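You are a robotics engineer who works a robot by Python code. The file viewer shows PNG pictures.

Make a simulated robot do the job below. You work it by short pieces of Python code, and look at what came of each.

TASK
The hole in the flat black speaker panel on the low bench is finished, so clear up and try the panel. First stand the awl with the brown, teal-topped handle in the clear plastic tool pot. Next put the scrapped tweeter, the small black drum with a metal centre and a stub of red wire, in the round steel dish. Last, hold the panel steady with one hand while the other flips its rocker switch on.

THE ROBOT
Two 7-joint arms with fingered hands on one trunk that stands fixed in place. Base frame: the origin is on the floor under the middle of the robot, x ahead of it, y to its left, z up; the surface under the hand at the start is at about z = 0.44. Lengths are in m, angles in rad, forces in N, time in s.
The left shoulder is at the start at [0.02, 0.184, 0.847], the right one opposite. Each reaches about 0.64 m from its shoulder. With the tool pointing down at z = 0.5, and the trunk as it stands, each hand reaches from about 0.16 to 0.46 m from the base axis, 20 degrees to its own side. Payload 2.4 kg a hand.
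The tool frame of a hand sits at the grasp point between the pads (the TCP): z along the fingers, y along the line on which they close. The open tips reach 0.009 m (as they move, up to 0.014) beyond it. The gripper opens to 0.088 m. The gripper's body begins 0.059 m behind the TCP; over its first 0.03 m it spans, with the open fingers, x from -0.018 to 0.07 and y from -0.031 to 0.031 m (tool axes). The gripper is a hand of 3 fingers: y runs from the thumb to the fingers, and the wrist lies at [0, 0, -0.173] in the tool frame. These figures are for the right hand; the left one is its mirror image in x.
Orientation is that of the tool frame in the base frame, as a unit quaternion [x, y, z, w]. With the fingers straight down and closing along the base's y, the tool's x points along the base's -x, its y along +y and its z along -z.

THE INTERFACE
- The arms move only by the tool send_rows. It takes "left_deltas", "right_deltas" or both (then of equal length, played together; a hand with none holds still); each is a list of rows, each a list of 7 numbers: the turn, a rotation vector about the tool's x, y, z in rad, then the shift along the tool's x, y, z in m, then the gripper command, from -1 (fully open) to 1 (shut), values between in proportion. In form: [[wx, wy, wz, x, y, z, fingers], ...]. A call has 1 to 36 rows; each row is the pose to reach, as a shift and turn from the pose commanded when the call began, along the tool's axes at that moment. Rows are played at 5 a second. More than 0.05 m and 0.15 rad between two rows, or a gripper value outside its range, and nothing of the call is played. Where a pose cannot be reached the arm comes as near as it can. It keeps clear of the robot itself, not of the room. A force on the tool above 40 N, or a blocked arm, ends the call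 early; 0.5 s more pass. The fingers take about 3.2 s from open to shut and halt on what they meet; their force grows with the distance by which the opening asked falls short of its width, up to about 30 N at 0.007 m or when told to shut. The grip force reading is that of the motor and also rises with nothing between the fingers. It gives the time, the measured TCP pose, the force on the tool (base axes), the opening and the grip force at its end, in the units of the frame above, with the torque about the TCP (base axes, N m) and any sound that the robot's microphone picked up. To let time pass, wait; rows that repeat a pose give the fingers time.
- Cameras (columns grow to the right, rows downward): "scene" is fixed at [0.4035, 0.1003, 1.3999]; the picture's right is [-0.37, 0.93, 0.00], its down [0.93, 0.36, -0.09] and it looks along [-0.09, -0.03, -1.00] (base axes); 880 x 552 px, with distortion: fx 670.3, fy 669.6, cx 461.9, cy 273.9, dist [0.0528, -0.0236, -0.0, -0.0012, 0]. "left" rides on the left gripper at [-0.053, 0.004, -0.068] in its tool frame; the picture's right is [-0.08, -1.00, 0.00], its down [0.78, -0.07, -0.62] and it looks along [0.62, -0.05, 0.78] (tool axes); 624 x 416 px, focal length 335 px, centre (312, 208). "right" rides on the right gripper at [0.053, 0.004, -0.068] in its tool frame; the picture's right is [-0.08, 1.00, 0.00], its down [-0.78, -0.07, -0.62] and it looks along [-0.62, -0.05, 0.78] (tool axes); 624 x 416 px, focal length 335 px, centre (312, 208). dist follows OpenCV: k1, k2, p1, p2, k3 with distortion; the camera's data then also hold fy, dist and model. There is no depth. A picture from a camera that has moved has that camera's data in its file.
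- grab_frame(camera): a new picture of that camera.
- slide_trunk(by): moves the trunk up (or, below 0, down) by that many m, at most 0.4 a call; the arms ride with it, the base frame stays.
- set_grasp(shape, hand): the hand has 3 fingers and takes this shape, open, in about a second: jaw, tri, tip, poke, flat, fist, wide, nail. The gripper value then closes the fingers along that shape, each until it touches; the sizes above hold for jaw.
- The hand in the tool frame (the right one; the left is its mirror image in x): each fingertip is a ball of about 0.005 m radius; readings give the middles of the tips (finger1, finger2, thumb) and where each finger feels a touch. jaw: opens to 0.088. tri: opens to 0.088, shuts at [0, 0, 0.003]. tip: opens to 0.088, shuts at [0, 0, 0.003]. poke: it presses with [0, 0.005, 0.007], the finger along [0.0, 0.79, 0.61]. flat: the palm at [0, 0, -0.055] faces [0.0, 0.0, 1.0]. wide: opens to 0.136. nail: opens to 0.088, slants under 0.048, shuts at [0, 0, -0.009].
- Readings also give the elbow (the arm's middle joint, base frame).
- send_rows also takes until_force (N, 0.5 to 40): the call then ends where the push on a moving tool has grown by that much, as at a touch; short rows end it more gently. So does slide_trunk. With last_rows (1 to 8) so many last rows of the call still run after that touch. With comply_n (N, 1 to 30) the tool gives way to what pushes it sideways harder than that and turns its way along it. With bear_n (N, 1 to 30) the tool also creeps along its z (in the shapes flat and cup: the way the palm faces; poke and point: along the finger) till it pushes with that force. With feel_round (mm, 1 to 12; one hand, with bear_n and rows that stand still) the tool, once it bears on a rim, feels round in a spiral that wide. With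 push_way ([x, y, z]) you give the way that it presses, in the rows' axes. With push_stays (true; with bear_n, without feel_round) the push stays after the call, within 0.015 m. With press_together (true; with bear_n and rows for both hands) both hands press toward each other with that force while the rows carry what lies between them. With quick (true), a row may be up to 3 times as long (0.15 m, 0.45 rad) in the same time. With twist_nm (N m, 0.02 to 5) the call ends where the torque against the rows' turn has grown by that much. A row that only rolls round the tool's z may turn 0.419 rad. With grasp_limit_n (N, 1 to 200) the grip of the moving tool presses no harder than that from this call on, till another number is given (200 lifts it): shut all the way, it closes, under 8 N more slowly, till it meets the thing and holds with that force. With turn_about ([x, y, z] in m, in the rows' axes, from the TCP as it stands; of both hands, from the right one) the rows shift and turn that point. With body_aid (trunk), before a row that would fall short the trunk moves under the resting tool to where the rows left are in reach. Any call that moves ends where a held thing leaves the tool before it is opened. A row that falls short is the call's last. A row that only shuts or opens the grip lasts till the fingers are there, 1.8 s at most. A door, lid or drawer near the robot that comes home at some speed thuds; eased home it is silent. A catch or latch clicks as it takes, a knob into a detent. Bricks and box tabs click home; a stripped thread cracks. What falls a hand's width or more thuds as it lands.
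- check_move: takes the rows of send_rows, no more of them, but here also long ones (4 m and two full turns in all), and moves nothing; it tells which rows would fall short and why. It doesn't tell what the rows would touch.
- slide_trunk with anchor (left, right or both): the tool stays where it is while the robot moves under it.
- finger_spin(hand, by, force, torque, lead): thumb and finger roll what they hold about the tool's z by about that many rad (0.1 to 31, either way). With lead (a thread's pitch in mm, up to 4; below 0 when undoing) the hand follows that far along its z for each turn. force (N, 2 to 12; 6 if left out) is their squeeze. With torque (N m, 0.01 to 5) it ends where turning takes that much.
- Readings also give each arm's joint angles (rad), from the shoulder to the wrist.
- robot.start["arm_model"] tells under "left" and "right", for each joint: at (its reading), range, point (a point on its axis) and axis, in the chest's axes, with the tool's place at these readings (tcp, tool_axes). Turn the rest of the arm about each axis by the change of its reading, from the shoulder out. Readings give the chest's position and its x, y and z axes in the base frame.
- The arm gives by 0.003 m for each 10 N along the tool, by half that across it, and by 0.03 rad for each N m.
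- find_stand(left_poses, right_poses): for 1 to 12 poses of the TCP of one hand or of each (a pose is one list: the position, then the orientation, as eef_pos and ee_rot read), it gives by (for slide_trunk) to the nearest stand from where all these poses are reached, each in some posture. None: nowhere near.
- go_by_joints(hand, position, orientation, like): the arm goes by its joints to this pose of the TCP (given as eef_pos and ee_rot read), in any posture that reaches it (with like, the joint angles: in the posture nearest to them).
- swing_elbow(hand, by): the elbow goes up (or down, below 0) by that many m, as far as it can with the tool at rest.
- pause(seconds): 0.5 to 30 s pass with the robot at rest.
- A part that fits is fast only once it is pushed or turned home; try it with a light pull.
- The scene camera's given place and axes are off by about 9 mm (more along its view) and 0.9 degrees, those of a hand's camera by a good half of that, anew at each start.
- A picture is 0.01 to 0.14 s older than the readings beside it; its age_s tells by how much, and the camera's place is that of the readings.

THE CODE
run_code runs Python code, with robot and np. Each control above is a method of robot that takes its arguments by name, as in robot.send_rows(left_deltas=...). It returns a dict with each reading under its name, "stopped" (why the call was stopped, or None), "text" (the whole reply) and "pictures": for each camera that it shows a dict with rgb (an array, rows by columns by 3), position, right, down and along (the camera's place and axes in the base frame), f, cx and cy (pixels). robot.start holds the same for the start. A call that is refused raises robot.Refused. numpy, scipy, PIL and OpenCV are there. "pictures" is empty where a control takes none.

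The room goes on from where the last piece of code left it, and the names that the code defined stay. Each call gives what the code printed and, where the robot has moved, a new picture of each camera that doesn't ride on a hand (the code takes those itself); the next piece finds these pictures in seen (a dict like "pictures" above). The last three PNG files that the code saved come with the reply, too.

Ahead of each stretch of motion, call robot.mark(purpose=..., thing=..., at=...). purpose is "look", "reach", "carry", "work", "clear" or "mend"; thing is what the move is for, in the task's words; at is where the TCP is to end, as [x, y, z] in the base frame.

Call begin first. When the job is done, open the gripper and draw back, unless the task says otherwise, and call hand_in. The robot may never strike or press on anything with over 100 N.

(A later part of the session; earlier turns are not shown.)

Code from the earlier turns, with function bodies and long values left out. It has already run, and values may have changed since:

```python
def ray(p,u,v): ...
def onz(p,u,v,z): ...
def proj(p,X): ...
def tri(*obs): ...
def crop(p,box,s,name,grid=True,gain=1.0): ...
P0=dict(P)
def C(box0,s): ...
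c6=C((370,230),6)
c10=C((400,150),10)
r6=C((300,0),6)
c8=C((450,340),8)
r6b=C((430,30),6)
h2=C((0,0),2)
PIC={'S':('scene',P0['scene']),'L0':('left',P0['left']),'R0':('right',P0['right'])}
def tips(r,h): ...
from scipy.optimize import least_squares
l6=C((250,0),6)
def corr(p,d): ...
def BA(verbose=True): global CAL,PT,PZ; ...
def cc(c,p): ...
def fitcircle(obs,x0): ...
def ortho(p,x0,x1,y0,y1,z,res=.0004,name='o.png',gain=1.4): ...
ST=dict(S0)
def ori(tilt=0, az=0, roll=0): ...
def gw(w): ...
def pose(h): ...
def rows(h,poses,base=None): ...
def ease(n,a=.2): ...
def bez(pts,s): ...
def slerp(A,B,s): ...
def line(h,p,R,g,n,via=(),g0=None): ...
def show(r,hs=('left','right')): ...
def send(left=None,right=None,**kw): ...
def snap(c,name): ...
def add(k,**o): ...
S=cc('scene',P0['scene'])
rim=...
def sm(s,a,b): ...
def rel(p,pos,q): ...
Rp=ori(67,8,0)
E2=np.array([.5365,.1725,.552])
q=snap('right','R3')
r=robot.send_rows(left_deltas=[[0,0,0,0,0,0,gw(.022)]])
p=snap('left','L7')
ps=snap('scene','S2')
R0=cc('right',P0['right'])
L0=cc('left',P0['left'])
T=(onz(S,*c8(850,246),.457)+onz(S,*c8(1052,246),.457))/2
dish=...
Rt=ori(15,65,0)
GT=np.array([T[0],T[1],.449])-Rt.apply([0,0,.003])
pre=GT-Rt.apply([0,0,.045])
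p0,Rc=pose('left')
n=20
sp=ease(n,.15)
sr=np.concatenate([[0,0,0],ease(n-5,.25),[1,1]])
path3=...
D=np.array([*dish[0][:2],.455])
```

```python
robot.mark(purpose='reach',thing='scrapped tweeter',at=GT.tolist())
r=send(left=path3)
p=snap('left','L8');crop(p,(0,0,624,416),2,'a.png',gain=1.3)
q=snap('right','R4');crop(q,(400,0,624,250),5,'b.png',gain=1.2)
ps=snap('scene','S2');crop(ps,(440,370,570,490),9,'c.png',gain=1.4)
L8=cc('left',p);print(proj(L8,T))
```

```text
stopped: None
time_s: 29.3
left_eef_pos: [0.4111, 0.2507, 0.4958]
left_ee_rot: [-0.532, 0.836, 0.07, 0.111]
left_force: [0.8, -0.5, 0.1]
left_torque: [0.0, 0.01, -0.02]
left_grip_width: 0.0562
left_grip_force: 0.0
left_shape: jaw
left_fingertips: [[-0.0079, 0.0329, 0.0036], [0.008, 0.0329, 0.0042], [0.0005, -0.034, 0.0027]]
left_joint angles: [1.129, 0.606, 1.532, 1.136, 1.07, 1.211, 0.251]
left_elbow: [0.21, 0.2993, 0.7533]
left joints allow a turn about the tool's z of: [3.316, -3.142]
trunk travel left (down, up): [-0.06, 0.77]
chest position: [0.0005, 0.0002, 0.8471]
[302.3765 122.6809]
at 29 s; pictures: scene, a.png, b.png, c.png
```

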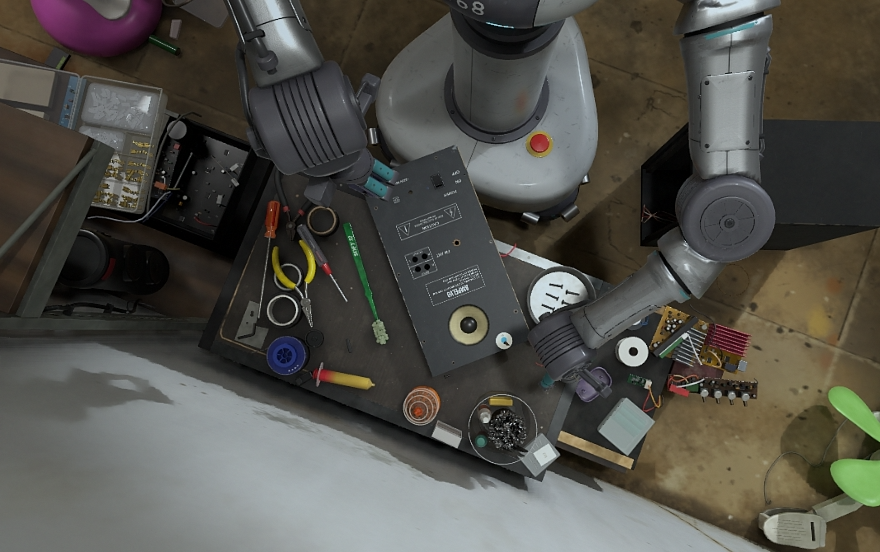

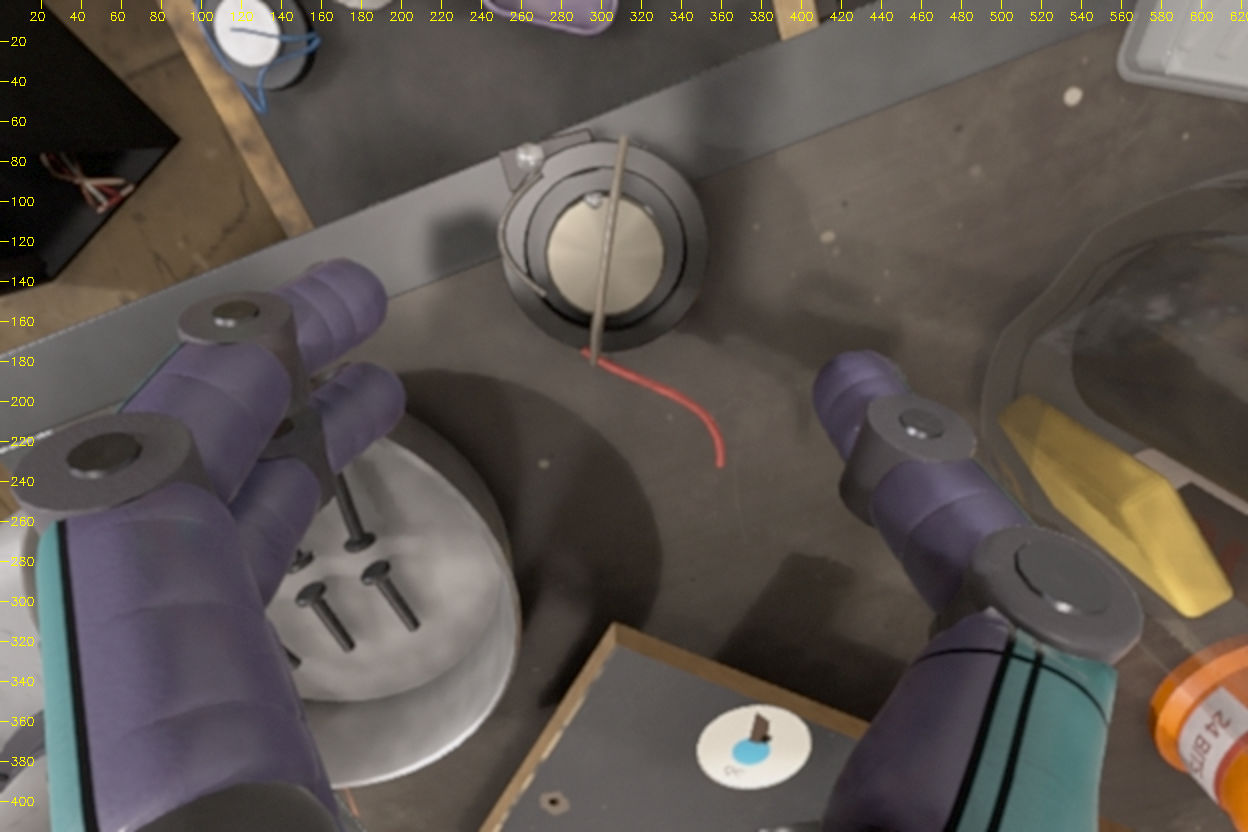

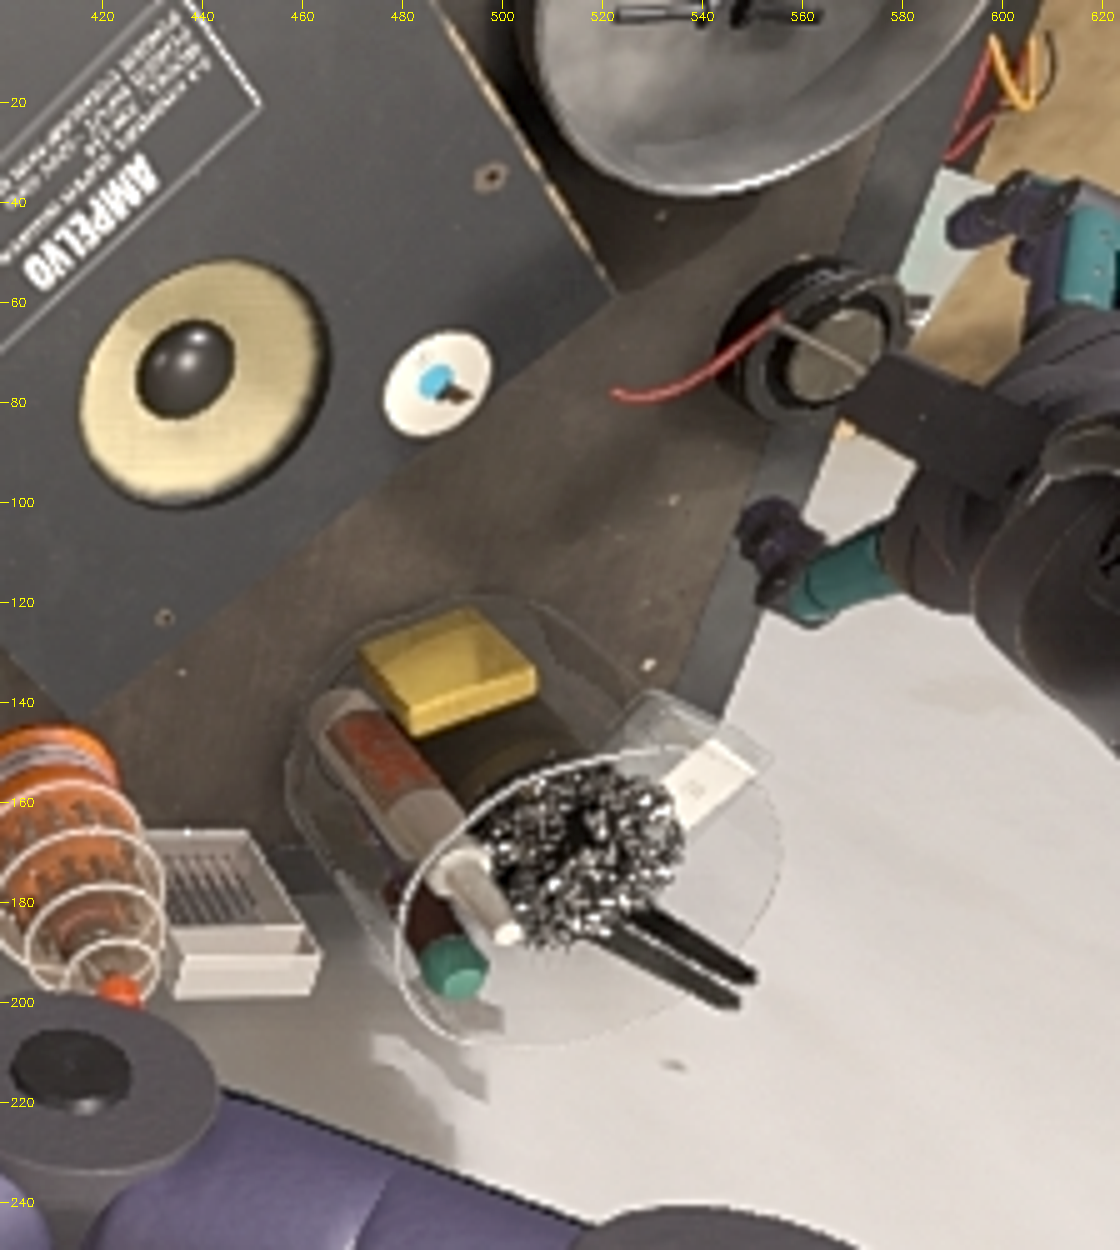

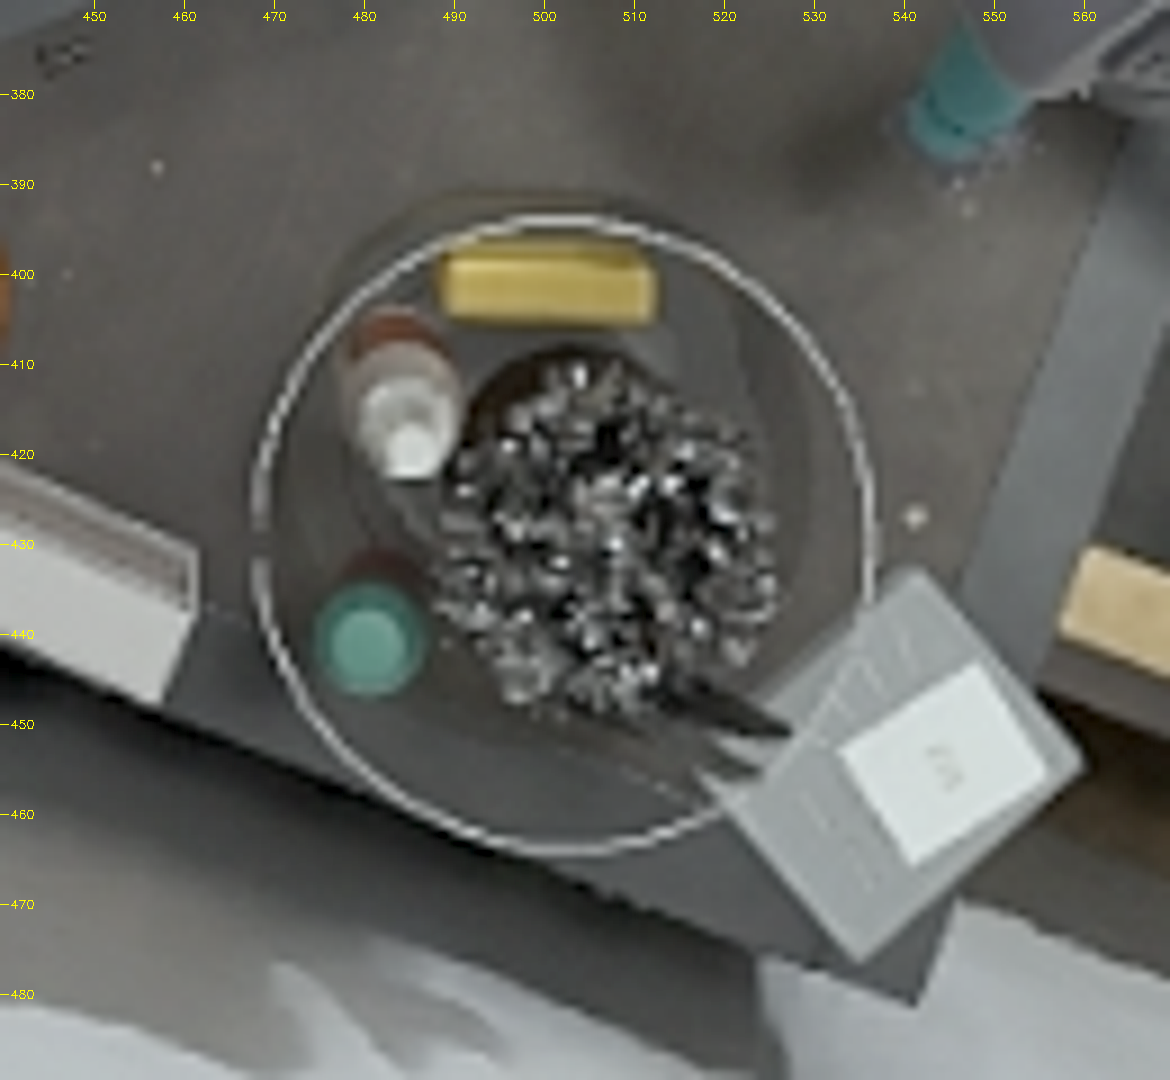

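```python
r=send(left=line('left',GT,Rt,gw(.05),6))
if not r['stopped'] and np.linalg.norm(r['left_force'])<3:
    r=robot.send_rows(left_deltas=[[0,0,0,0,0,0,1]],grasp_limit_n=10);ST.update(r);show(r,['left'])
p=snap('left','L9');crop(p,(0,0,624,416),2,'a.png',gain=1.3)
print(tips(ST,'left'))
```

```text
stopped: None
time_s: 30.8
left_eef_pos: [0.4162, 0.2607, 0.4507]
left_ee_rot: [-0.532, 0.836, 0.07, 0.111]
left_force: [0.1, 0.3, 1.0]
left_torque: [0.02, 0.07, 0.02]
left_grip_width: 0.05
left_grip_force: 0.0
left_shape: jaw
left_fingertips: [[-0.0086, 0.0301, 0.0035], [0.0081, 0.0299, 0.003], [-0.0001, -0.0305, 0.003]]
left_touch: [-, [0.0109, 0.0323, 0.0093], -]
left_joint angles: [1.045, 0.48, 1.524, 0.834, 1.098, 1.059, 0.122]
left_elbow: [0.2123, 0.271, 0.7332]
left joints allow a turn about the tool's z of: [3.142, -2.967]
trunk travel left (down, up): [-0.06, 0.77]
chest position: [0.0004, -0.0, 0.8471]
time_s: 32.7
left_eef_pos: [0.4159, 0.2609, 0.4506]
left_ee_rot: [-0.532, 0.836, 0.071, 0.11]
left_force: [-1.4, 1.4, 2.0]
left_mean force: [-0.41, 0.25, 1.42]
left_torque: [0.01, 0.04, -0.02]
left_grip_width: 0.0311
left_grip_force: 9.9
left_shape: jaw
left_fingertips: [[-0.0073, 0.0207, 0.0035], [0.0078, 0.0221, 0.0027], [-0.0004, -0.021, 0.0032]]
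left_touch: [[-0.0068, 0.0178, 0.0031], [0.0079, 0.0201, 0.0048], [-0.0003, -0.0168, 0.0027]]
left_joint angles: [1.045, 0.482, 1.524, 0.836, 1.098, 1.059, 0.124]
left_elbow: [0.2123, 0.271, 0.7332]
left joints allow a turn about the tool's z of: [3.142, -2.967]
trunk travel left (down, up): [-0.06, 0.77]
chest position: [0.0004, 0.0001, 0.8471]
[[0.4005 0.2769 0.4492]
 [0.393  0.2641 0.446 ]
 [0.4354 0.2531 0.4476]]
at 33 s; pictures: scene, a.png
```

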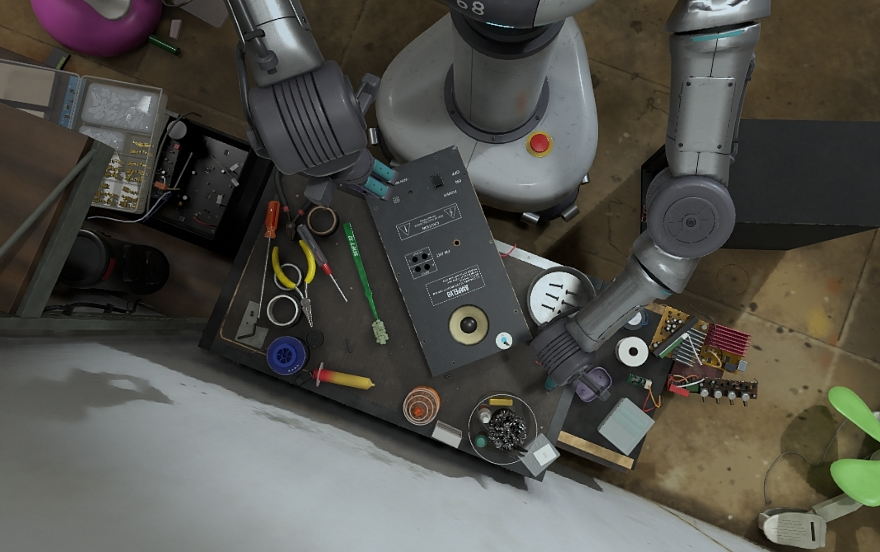

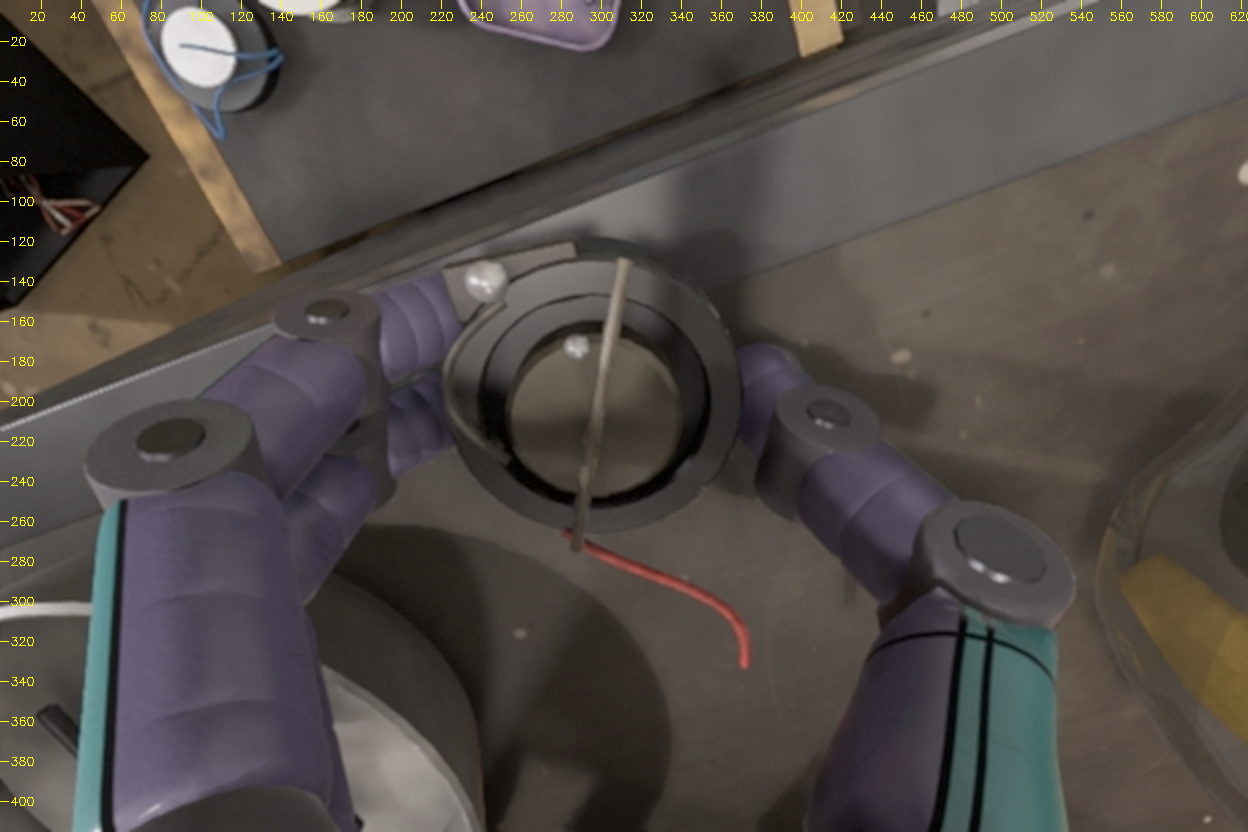

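```python
D=np.array([.3305,.2225,.452]);p0,Rc=pose('left')
robot.mark(purpose='carry',thing='scrapped tweeter',at=D.tolist())
path4=line('left',D+[0,0,.02],Rt,1,12,via=[p0+[0,0,.06],D+[.005,0,.065]])
print(np.array([x[0] for x in path4]))
r=send(left=path4)
p=snap('left','L10');crop(p,(0,0,624,416),2,'a.png',gain=1.3)
```

```text
[[0.4157 0.2608 0.456 ]
 [0.4135 0.2598 0.4674]
 [0.4073 0.2568 0.4804]
 [0.3983 0.2525 0.4903]
 [0.3872 0.2473 0.4971]
 [0.375  0.2417 0.5007]
 [0.3628 0.236  0.5012]
 [0.3512 0.2308 0.4986]
 [0.3414 0.2265 0.4929]
 [0.3342 0.2236 0.4842]
 [0.3312 0.2226 0.476 ]
 [0.3305 0.2225 0.472 ]]
stopped: None
time_s: 35.4
left_eef_pos: [0.329, 0.222, 0.4727]
left_ee_rot: [-0.532, 0.836, 0.07, 0.111]
left_force: [-0.2, 0.4, 0.2]
left_torque: [-0.02, 0.02, 0.02]
left_grip_width: 0.0304
left_grip_force: 10.0
left_shape: jaw
left_fingertips: [[-0.0073, 0.0207, 0.0035], [0.0078, 0.0221, 0.0027], [-0.0004, -0.021, 0.0032]]
left_touch: [[-0.0058, 0.018, 0.0032], [0.0071, 0.0193, 0.0029], [0.0, -0.0175, 0.003]]
left_joint angles: [1.025, 0.757, 1.466, 1.611, 0.881, 1.272, 0.628]
left_elbow: [0.18, 0.3297, 0.7435]
left joints allow a turn about the tool's z of: [3.84, -2.793]
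trunk travel left (down, up): [-0.06, 0.77]
chest position: [0.0005, 0.0002, 0.8469]
at 35 s; pictures: scene, a.png
```

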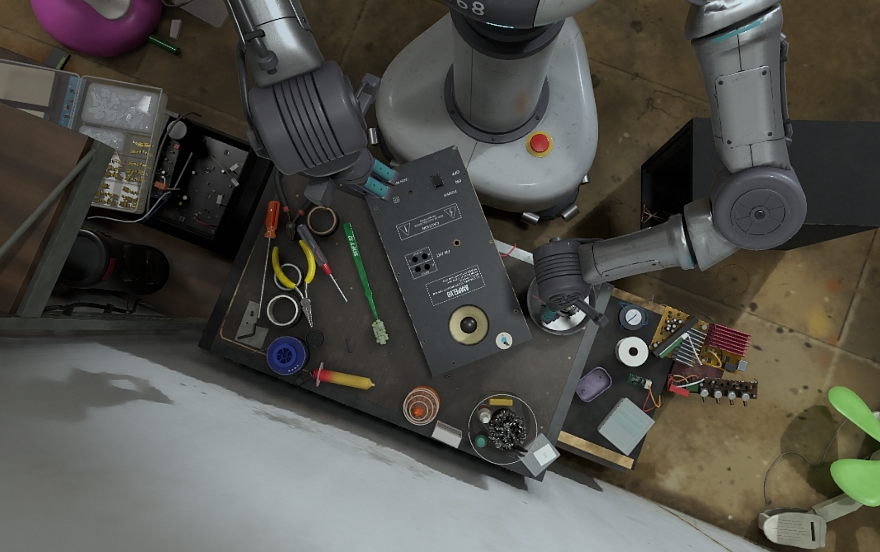

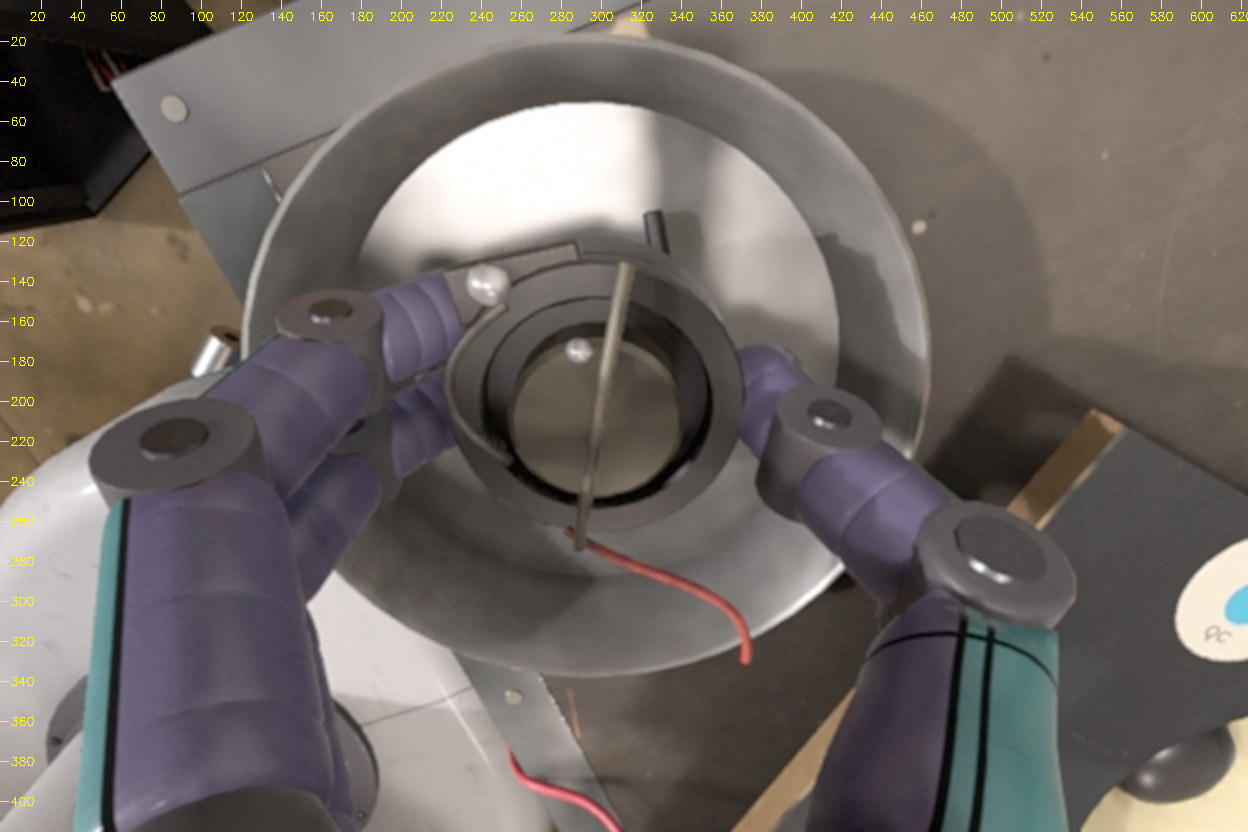

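```python
p0,Rc=pose('left')
r=send(left=[(np.array([.3300,.2228,z]),Rt,1) for z in[.468,.464,.461,.459,.457,.4555,.454,.4525,.451,.450]],until_force=2.5)
p=snap('left','L11');crop(p,(0,0,624,416),2,'a.png',gain=1.3)
```

```text
stopped: stopped in row 5 (left hand): the force on the tool changed by as much as was asked; the commanded pose now lies on the row's line, as far along as the tool got
time_s: 36.8
left_eef_pos: [0.3319, 0.2234, 0.4626]
left_ee_rot: [-0.532, 0.837, 0.07, 0.111]
left_force: [-0.4, -0.1, 0.1]
left_torque: [-0.03, 0.02, -0.01]
left_grip_width: 0.0304
left_grip_force: 10.1
left_shape: jaw
left_fingertips: [[-0.0073, 0.0207, 0.0035], [0.0078, 0.0221, 0.0027], [-0.0004, -0.021, 0.0032]]
left_touch: [[-0.0069, 0.0186, 0.0024], [0.0073, 0.0182, 0.0022], [0.0005, -0.0175, 0.0033]]
left_joint angles: [1.011, 0.737, 1.456, 1.562, 0.876, 1.239, 0.618]
left_elbow: [0.1829, 0.3245, 0.7403]
left joints allow a turn about the tool's z of: [4.014, -2.793]
trunk travel left (down, up): [-0.06, 0.77]
chest position: [0.0005, 0.0001, 0.8469]
stopped in row 5 (left hand): the force on the tool changed by as much as was asked; the commanded pose now lies on the row's line, as far along as the tool got
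at 37 s; pictures: scene, a.png
```

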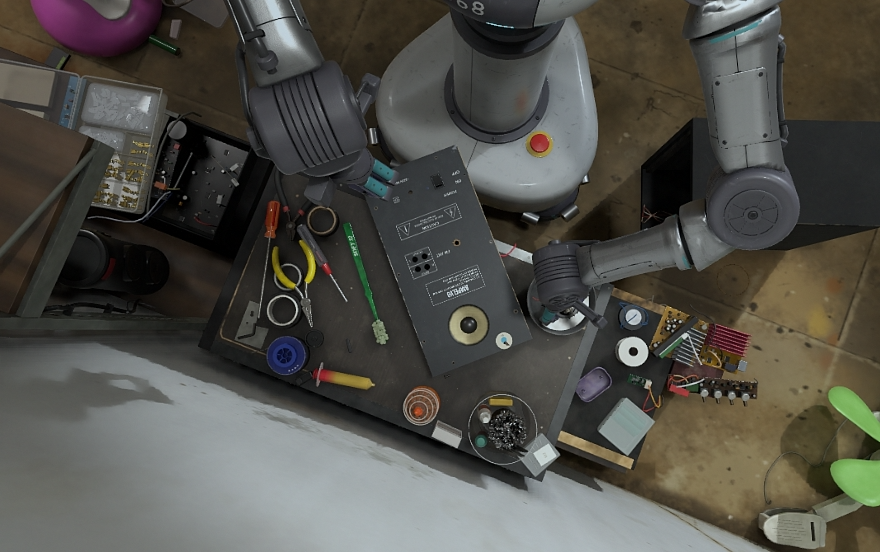

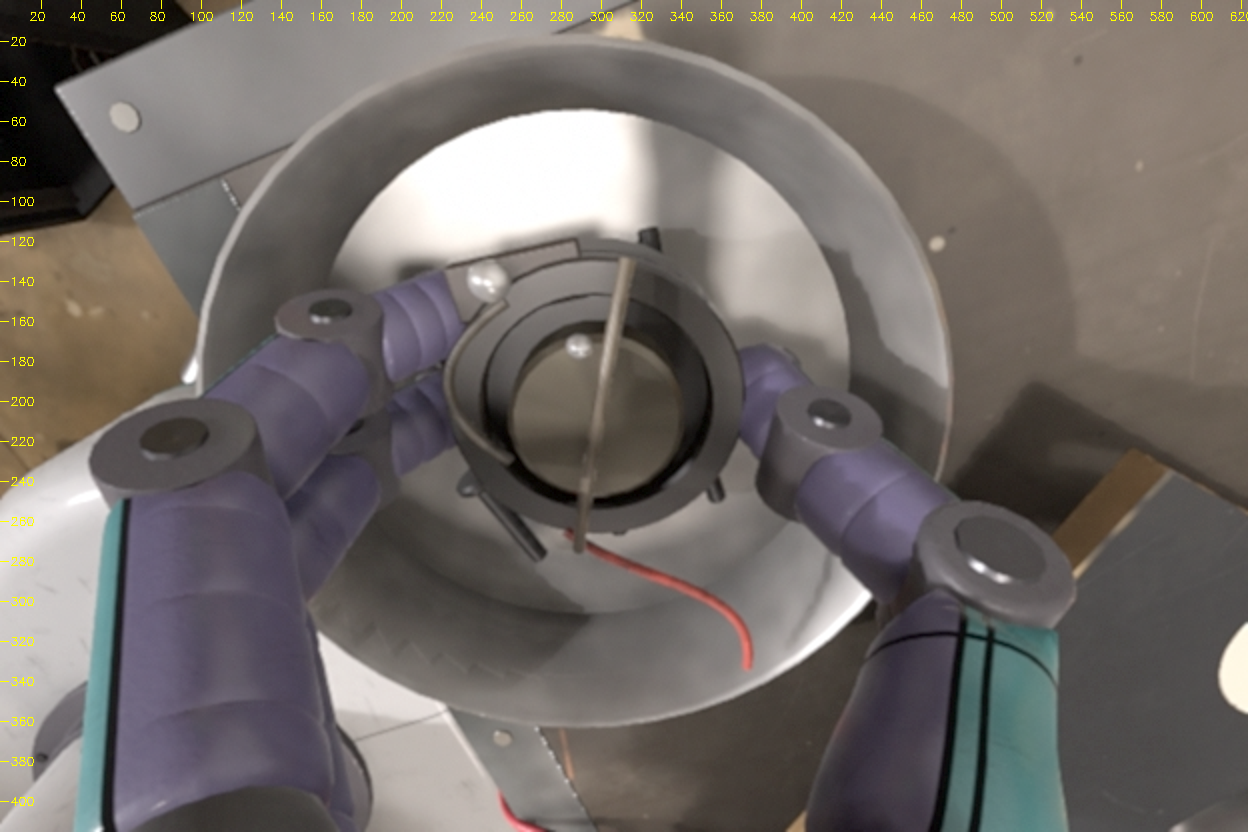

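```python
p0,Rc=pose('left')
robot.mark(purpose='clear',thing='scrapped tweeter',at=(p0-[0,0,.0015]).tolist())
r=send(left=[(p0-[0,0,.0015],Rc,gw(.047))])
p=snap('left','L12');crop(p,(0,0,624,416),2,'a.png',gain=1.3)
ax=PT['labC']-PT['labD']+PT['h2']-PT['h1']+PT['h4']-PT['h3'];ax[2]=0;ax/=np.linalg.norm(ax);azp=np.degrees(np.arctan2(ax[1],ax[0]));print(azp)
lab=(PT['labA']+PT['labB']+PT['labC']+PT['labD'])/4
H=lab+ax*.022;H[2]=.476+.0085;Rh=ori(0,azp,0)
SW=onz(S,*c10(388,345),.481);print(H,SW)
Rr=ori(0,0,0);thumbT=np.array([0,.0089,0])
pathL=line('left',H+[0,0,.015],Rh,-1,18,via=[p0+[0,0,.12],H+[0,.02,.09]])
pathL=[(a,b,gw(.047) if i<5 else gw(min(.08,.047+.004*(i-4)))) for i,(a,b,g) in enumerate(pathL)]
preR=SW-Rr.apply(thumbT)+[0,0,.05]
pathR=line('right',preR,Rr,-1,18,via=[preR+[0,0,.12]])
print(np.array([x[0] for x in pathL]))
print(robot.check_move(left_deltas=rows('left',pathL+[(H-[0,0,.005],Rh,-1)]),right_deltas=rows('right',pathR+[(preR-[0,0,.053],Rr,-1)]))['text'])
```

```text
stopped: None
time_s: 37.5
left_eef_pos: [0.3306, 0.2221, 0.4605]
left_ee_rot: [-0.532, 0.836, 0.07, 0.111]
left_force: [-1.1, 0.4, 1.1]
left_torque: [0.0, -0.01, -0.04]
left_grip_width: 0.0341
left_grip_force: 0.1
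left_shape: jaw
left_fingertips: [[-0.0084, 0.0222, 0.0036], [0.0079, 0.0229, 0.003], [-0.0004, -0.023, 0.0031]]
left_touch: [-, -, [0.001, -0.0166, 0.0033]]
left_joint angles: [1.007, 0.733, 1.454, 1.555, 0.874, 1.234, 0.618]
left_elbow: [0.1842, 0.3247, 0.7387]
left joints allow a turn about the tool's z of: [4.014, -2.793]
trunk travel left (down, up): [-0.06, 0.77]
chest position: [0.0005, 0.0002, 0.8469]
41.43825454088506
[0.378  0.0791 0.4845] [ 0.2346 -0.0103  0.481 ]
[[0.3307 0.2221 0.4662]
 [0.3311 0.2214 0.4779]
 [0.3323 0.2188 0.4942]
 [0.3346 0.2131 0.5115]
 [0.3378 0.2052 0.5258]
 [0.3415 0.1953 0.5372]
 [0.3457 0.184  0.5455]
 [0.3502 0.1716 0.5511]
 [0.3548 0.1585 0.5539]
 [0.3594 0.1451 0.5542]
 [0.3638 0.1319 0.5519]
 [0.3679 0.1192 0.5473]
 [0.3715 0.1074 0.5404]
 [0.3745 0.0969 0.5314]
 [0.3766 0.0883 0.5204]
 [0.3776 0.0828 0.5102]
 [0.3779 0.0801 0.503 ]
 [0.378  0.0791 0.4995]]
every row is in reach
left fingertips at the last pose, as now bent (base frame): [[0.367, 0.105, 0.476], [0.354, 0.096, 0.477], [0.398, 0.059, 0.477]]
right fingertips at the last pose, as now bent (base frame): [[0.226, -0.011, 0.5], [0.242, -0.011, 0.5], [0.234, -0.018, 0.475]]
at 38 s; pictures: scene, a.png
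```

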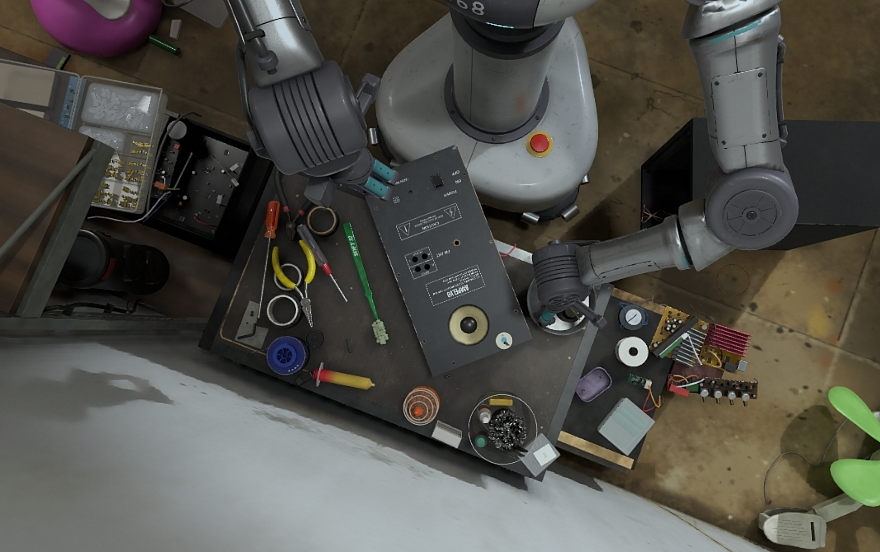

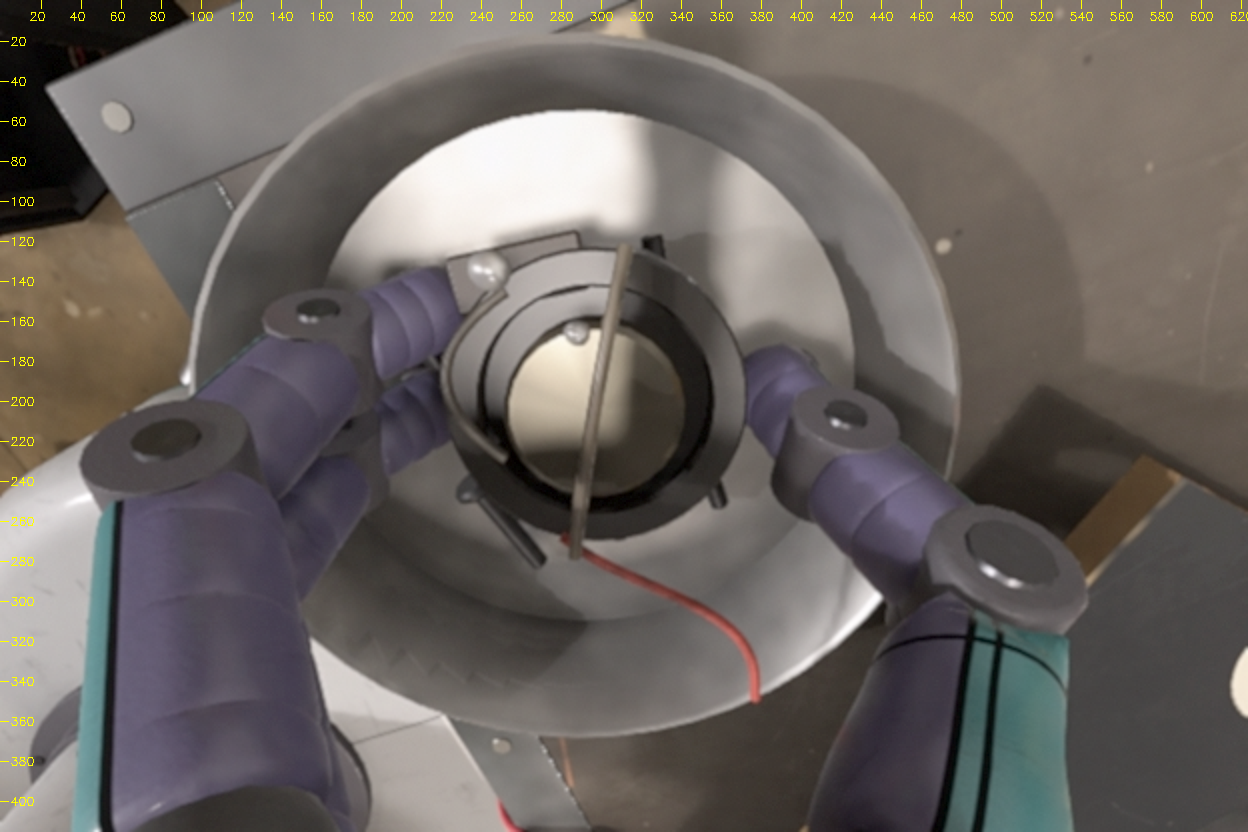

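```python
r=robot.send_rows(left_deltas=[[0,0,0,0,0,0,gw(.047)]]);ST.update(r);print(r['left_grip_width'],r.get('left_touch'),ST['right_fingertips'])
assert r['left_grip_width']>.043
thumbT=np.array(ST['right_fingertips'][2])*[1,1,0]
p0,Rc=pose('left')
pathL=line('left',H+[0,0,.015],Rh,-1,18,via=[p0+[0,0,.12],H+[0,.02,.09]])
pathL=[(a,b,gw(.047) if i<5 else gw(min(.08,.047+.004*(i-4)))) for i,(a,b,g) in enumerate(pathL)]
preR=SW-Rr.apply(thumbT)+[0,0,.045]
pathR=line('right',preR,Rr,-1,18,via=[preR+[0,0,.12]])
robot.mark(purpose='reach',thing='speaker panel and its rocker switch',at=H.tolist())
r=send(left=pathL,right=pathR)
p=snap('left','L13');crop(p,(0,0,624,416),2,'a.png',gain=1.3)
q=snap('right','R5');crop(q,(0,0,624,416),2,'b.png',gain=1.5)
ps=snap('scene','S3');crop(ps,(450,250,620,480),6,'c.png',gain=1.2)
```

```text
0.0472 None [[0.008, 0.0068, -0.0208], [-0.0079, 0.007, -0.0217], [0.0001, 0.0004, 0.0035]]
stopped: None
time_s: 42.3
left_eef_pos: [0.3794, 0.0792, 0.5004]
left_ee_rot: [-0.357, 0.934, -0.001, -0.001]
left_force: [-0.2, 0.7, 0.2]
left_torque: [0.0, -0.01, -0.01]
left_grip_width: 0.0813
left_grip_force: 0.1
left_shape: jaw
left_fingertips: [[-0.0081, 0.0451, 0.0045], [0.0077, 0.0453, 0.0037], [0.0, -0.0463, 0.0029]]
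left_joint angles: [1.127, 0.307, 1.557, 1.173, 1.232, 1.278, 0.079]
left_elbow: [0.2318, 0.2298, 0.745]
right_eef_pos: [0.2333, -0.0084, 0.5264]
right_ee_rot: [-0.001, 1.0, 0.0, 0.0]
right_force: [-0.5, 0.0, 0.0]
right_torque: [-0.01, -0.03, 0.0]
right_grip_width: 0.0002
right_grip_force: 0.1
right_shape: poke
right_fingertips: [[0.008, 0.0068, -0.0208], [-0.0079, 0.007, -0.0217], [0.0001, 0.0004, 0.0035]]
right_joint angles: [1.979, -0.412, 0.447, 1.885, -1.299, -0.265, 0.265]
right_elbow: [0.2263, -0.0788, 0.9074]
left joints allow a turn about the tool's z of: [2.967, -3.316]
right joints allow a turn about the tool's z of: [2.793, -3.316]
trunk travel left (down, up): [-0.06, 0.77]
chest position: [0.0002, -0.0003, 0.8475]
at 42 s; pictures: scene, a.png, b.png, c.png
```

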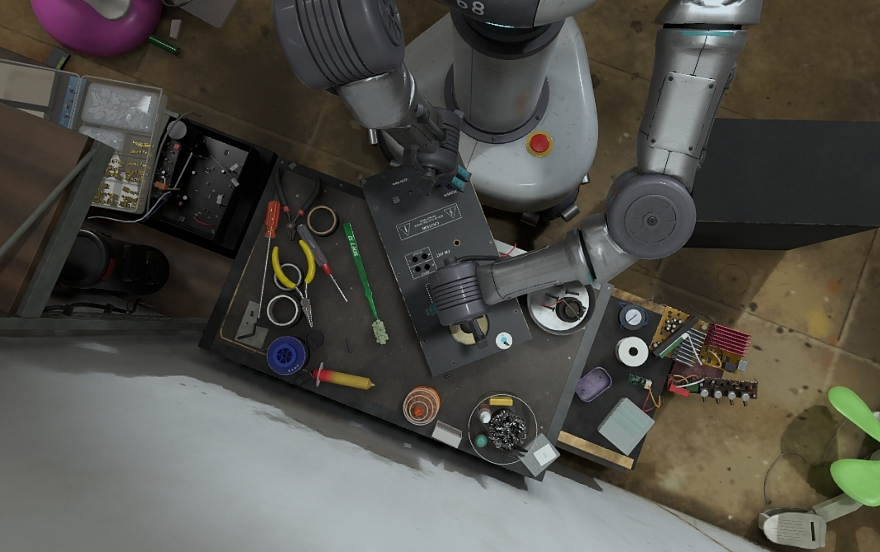

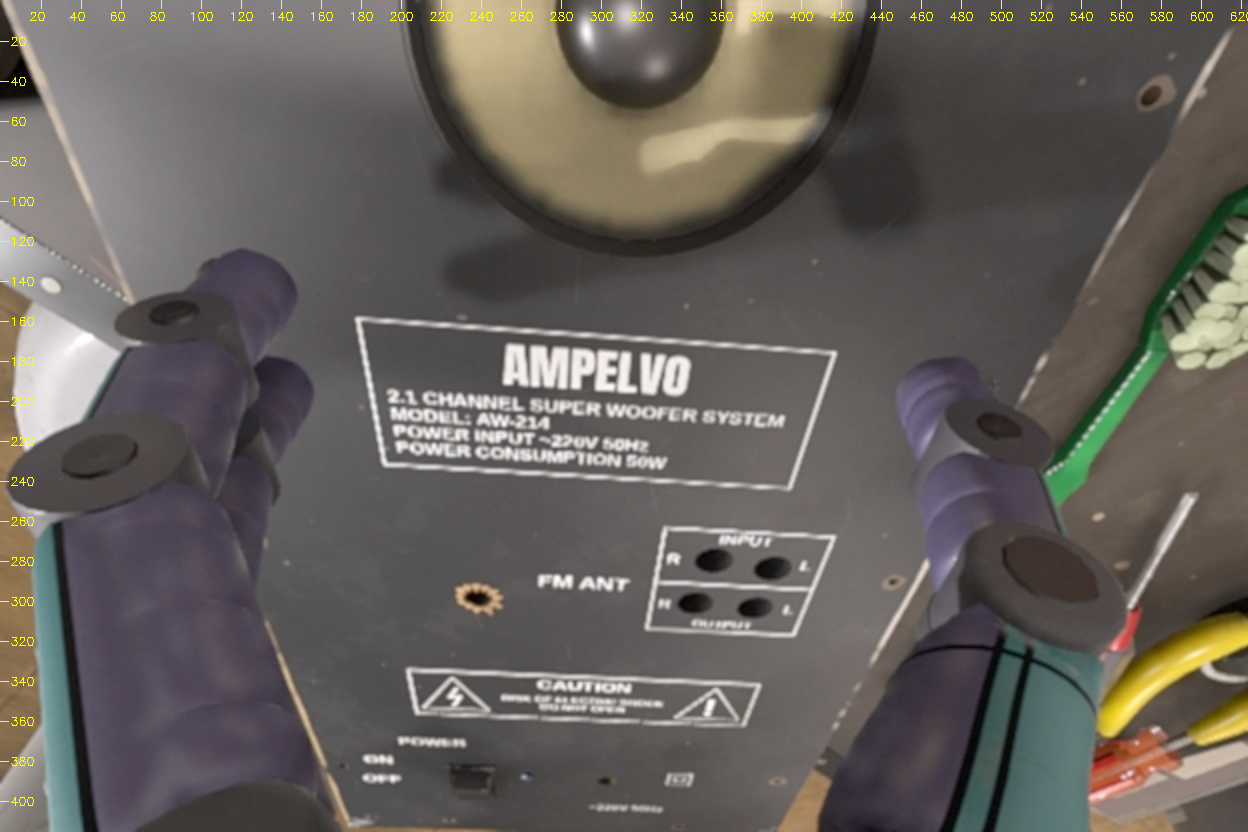

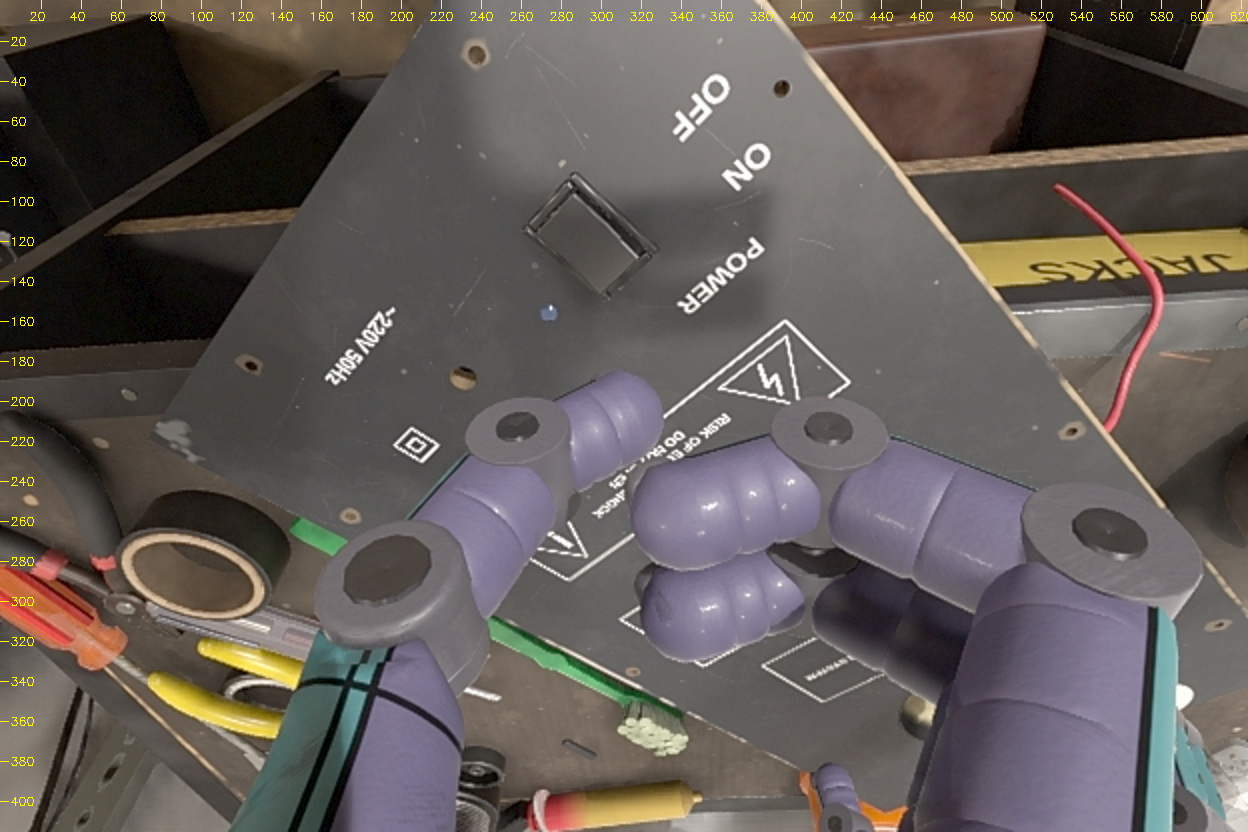

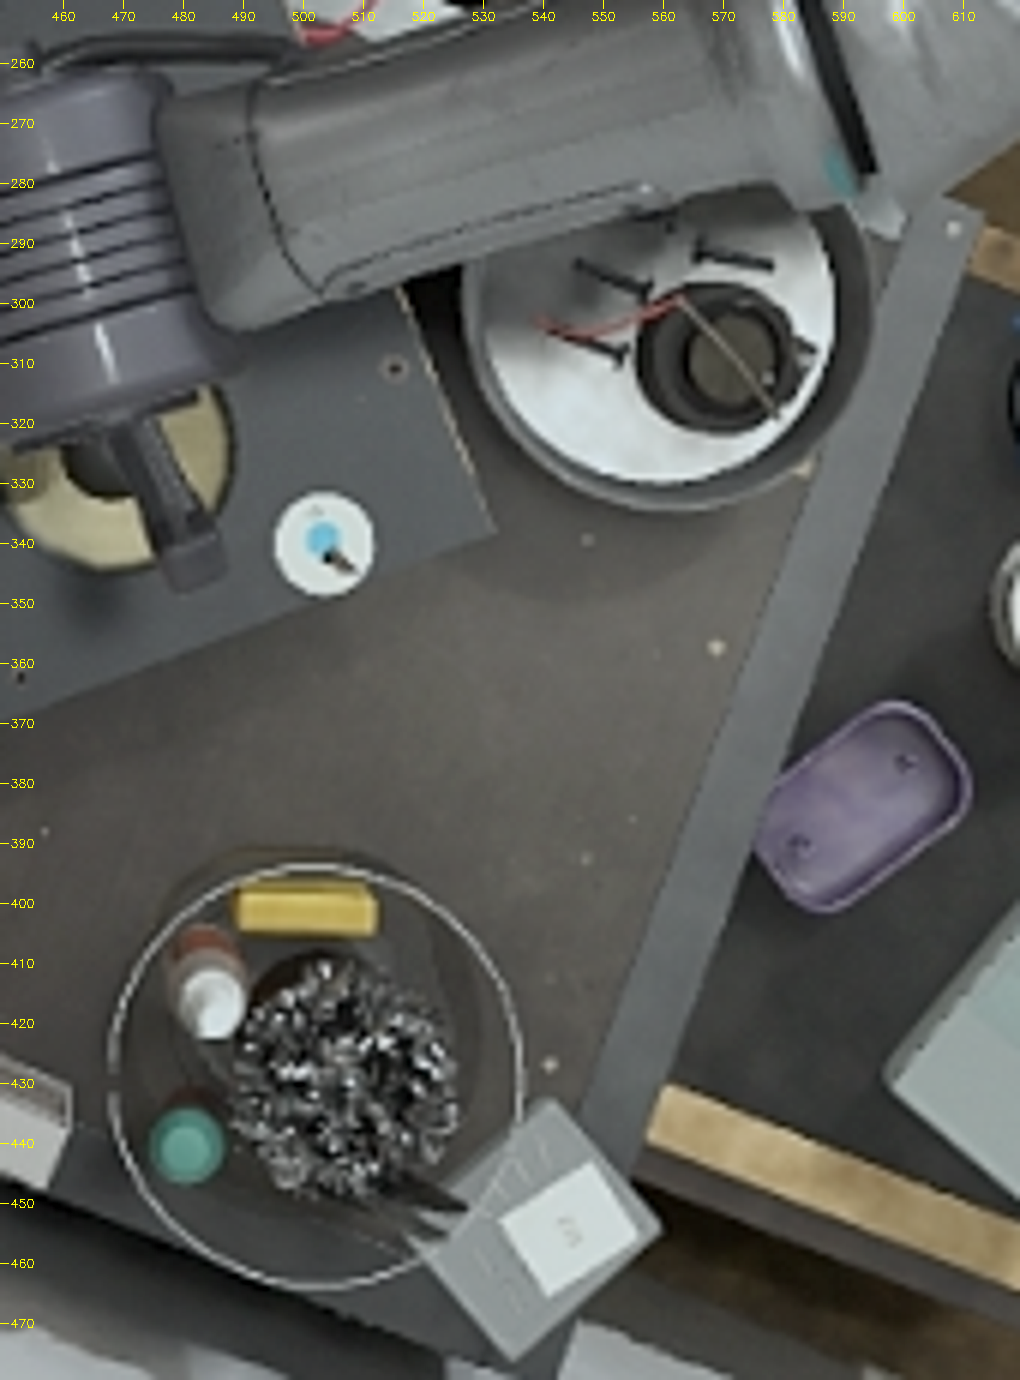

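```python
crop(PIC['R5'][1],(240,70,360,250),7,'a.png',gain=1.6)
crop(PIC['L13'][1],(170,360,290,416),10,'b.png',gain=1.6)
R5=cc('right',PIC['R5'][1]);L13=cc('left',PIC['L13'][1])
o5=dict(h6=(477,54),led=(549,313),cauTR=(786,321),cauBR=(850,382),cauBL=(569,580),h1=(1072,431),h2=(1217,625),h3=(632,671),labD=(763,665),labC=(822,701),ioTL=(621,620))
o13=dict(labB=(358,318),labC=(835,353),labD=(790,488),labA=(385,464),ioBR=(665,528),ioBL=(834,536),ioTL=(795,635),ioTR=(647,629),hole=(479,598),cauBR=(408,669),cauBL=(759,685),cauTR=(416,713),led=(526,777),h3=(893,582),h4=(1156,93))
def pnp(p,o):
    f=lambda d:np.concatenate([proj(corr(p,d),PT[k])-h2(*uv) for k,uv in o.items()]+[d/np.array([.004]*3+[.008]*3)])
    s=least_squares(f,np.zeros(6),x_scale=.01);print(s.x,np.abs(s.fun).max());return corr(p,s.x)
R5p=pnp(R5,o5);L13p=pnp(L13,o13)
th=tips(ST,'right')[2];print(th,proj(R5,th),proj(R5p,th))
```

```text
[ 0.0007 -0.0032  0.0019 -0.0057  0.0016  0.0047] 0.8565473934061743
[-0.0016 -0.0011  0.0009 -0.0009  0.0012  0.0037] 1.85141230705932
[ 0.2332 -0.008   0.5229] [316.5832 193.3081] [313.5713 203.2058]
at 42 s; pictures: a.png, b.png
```

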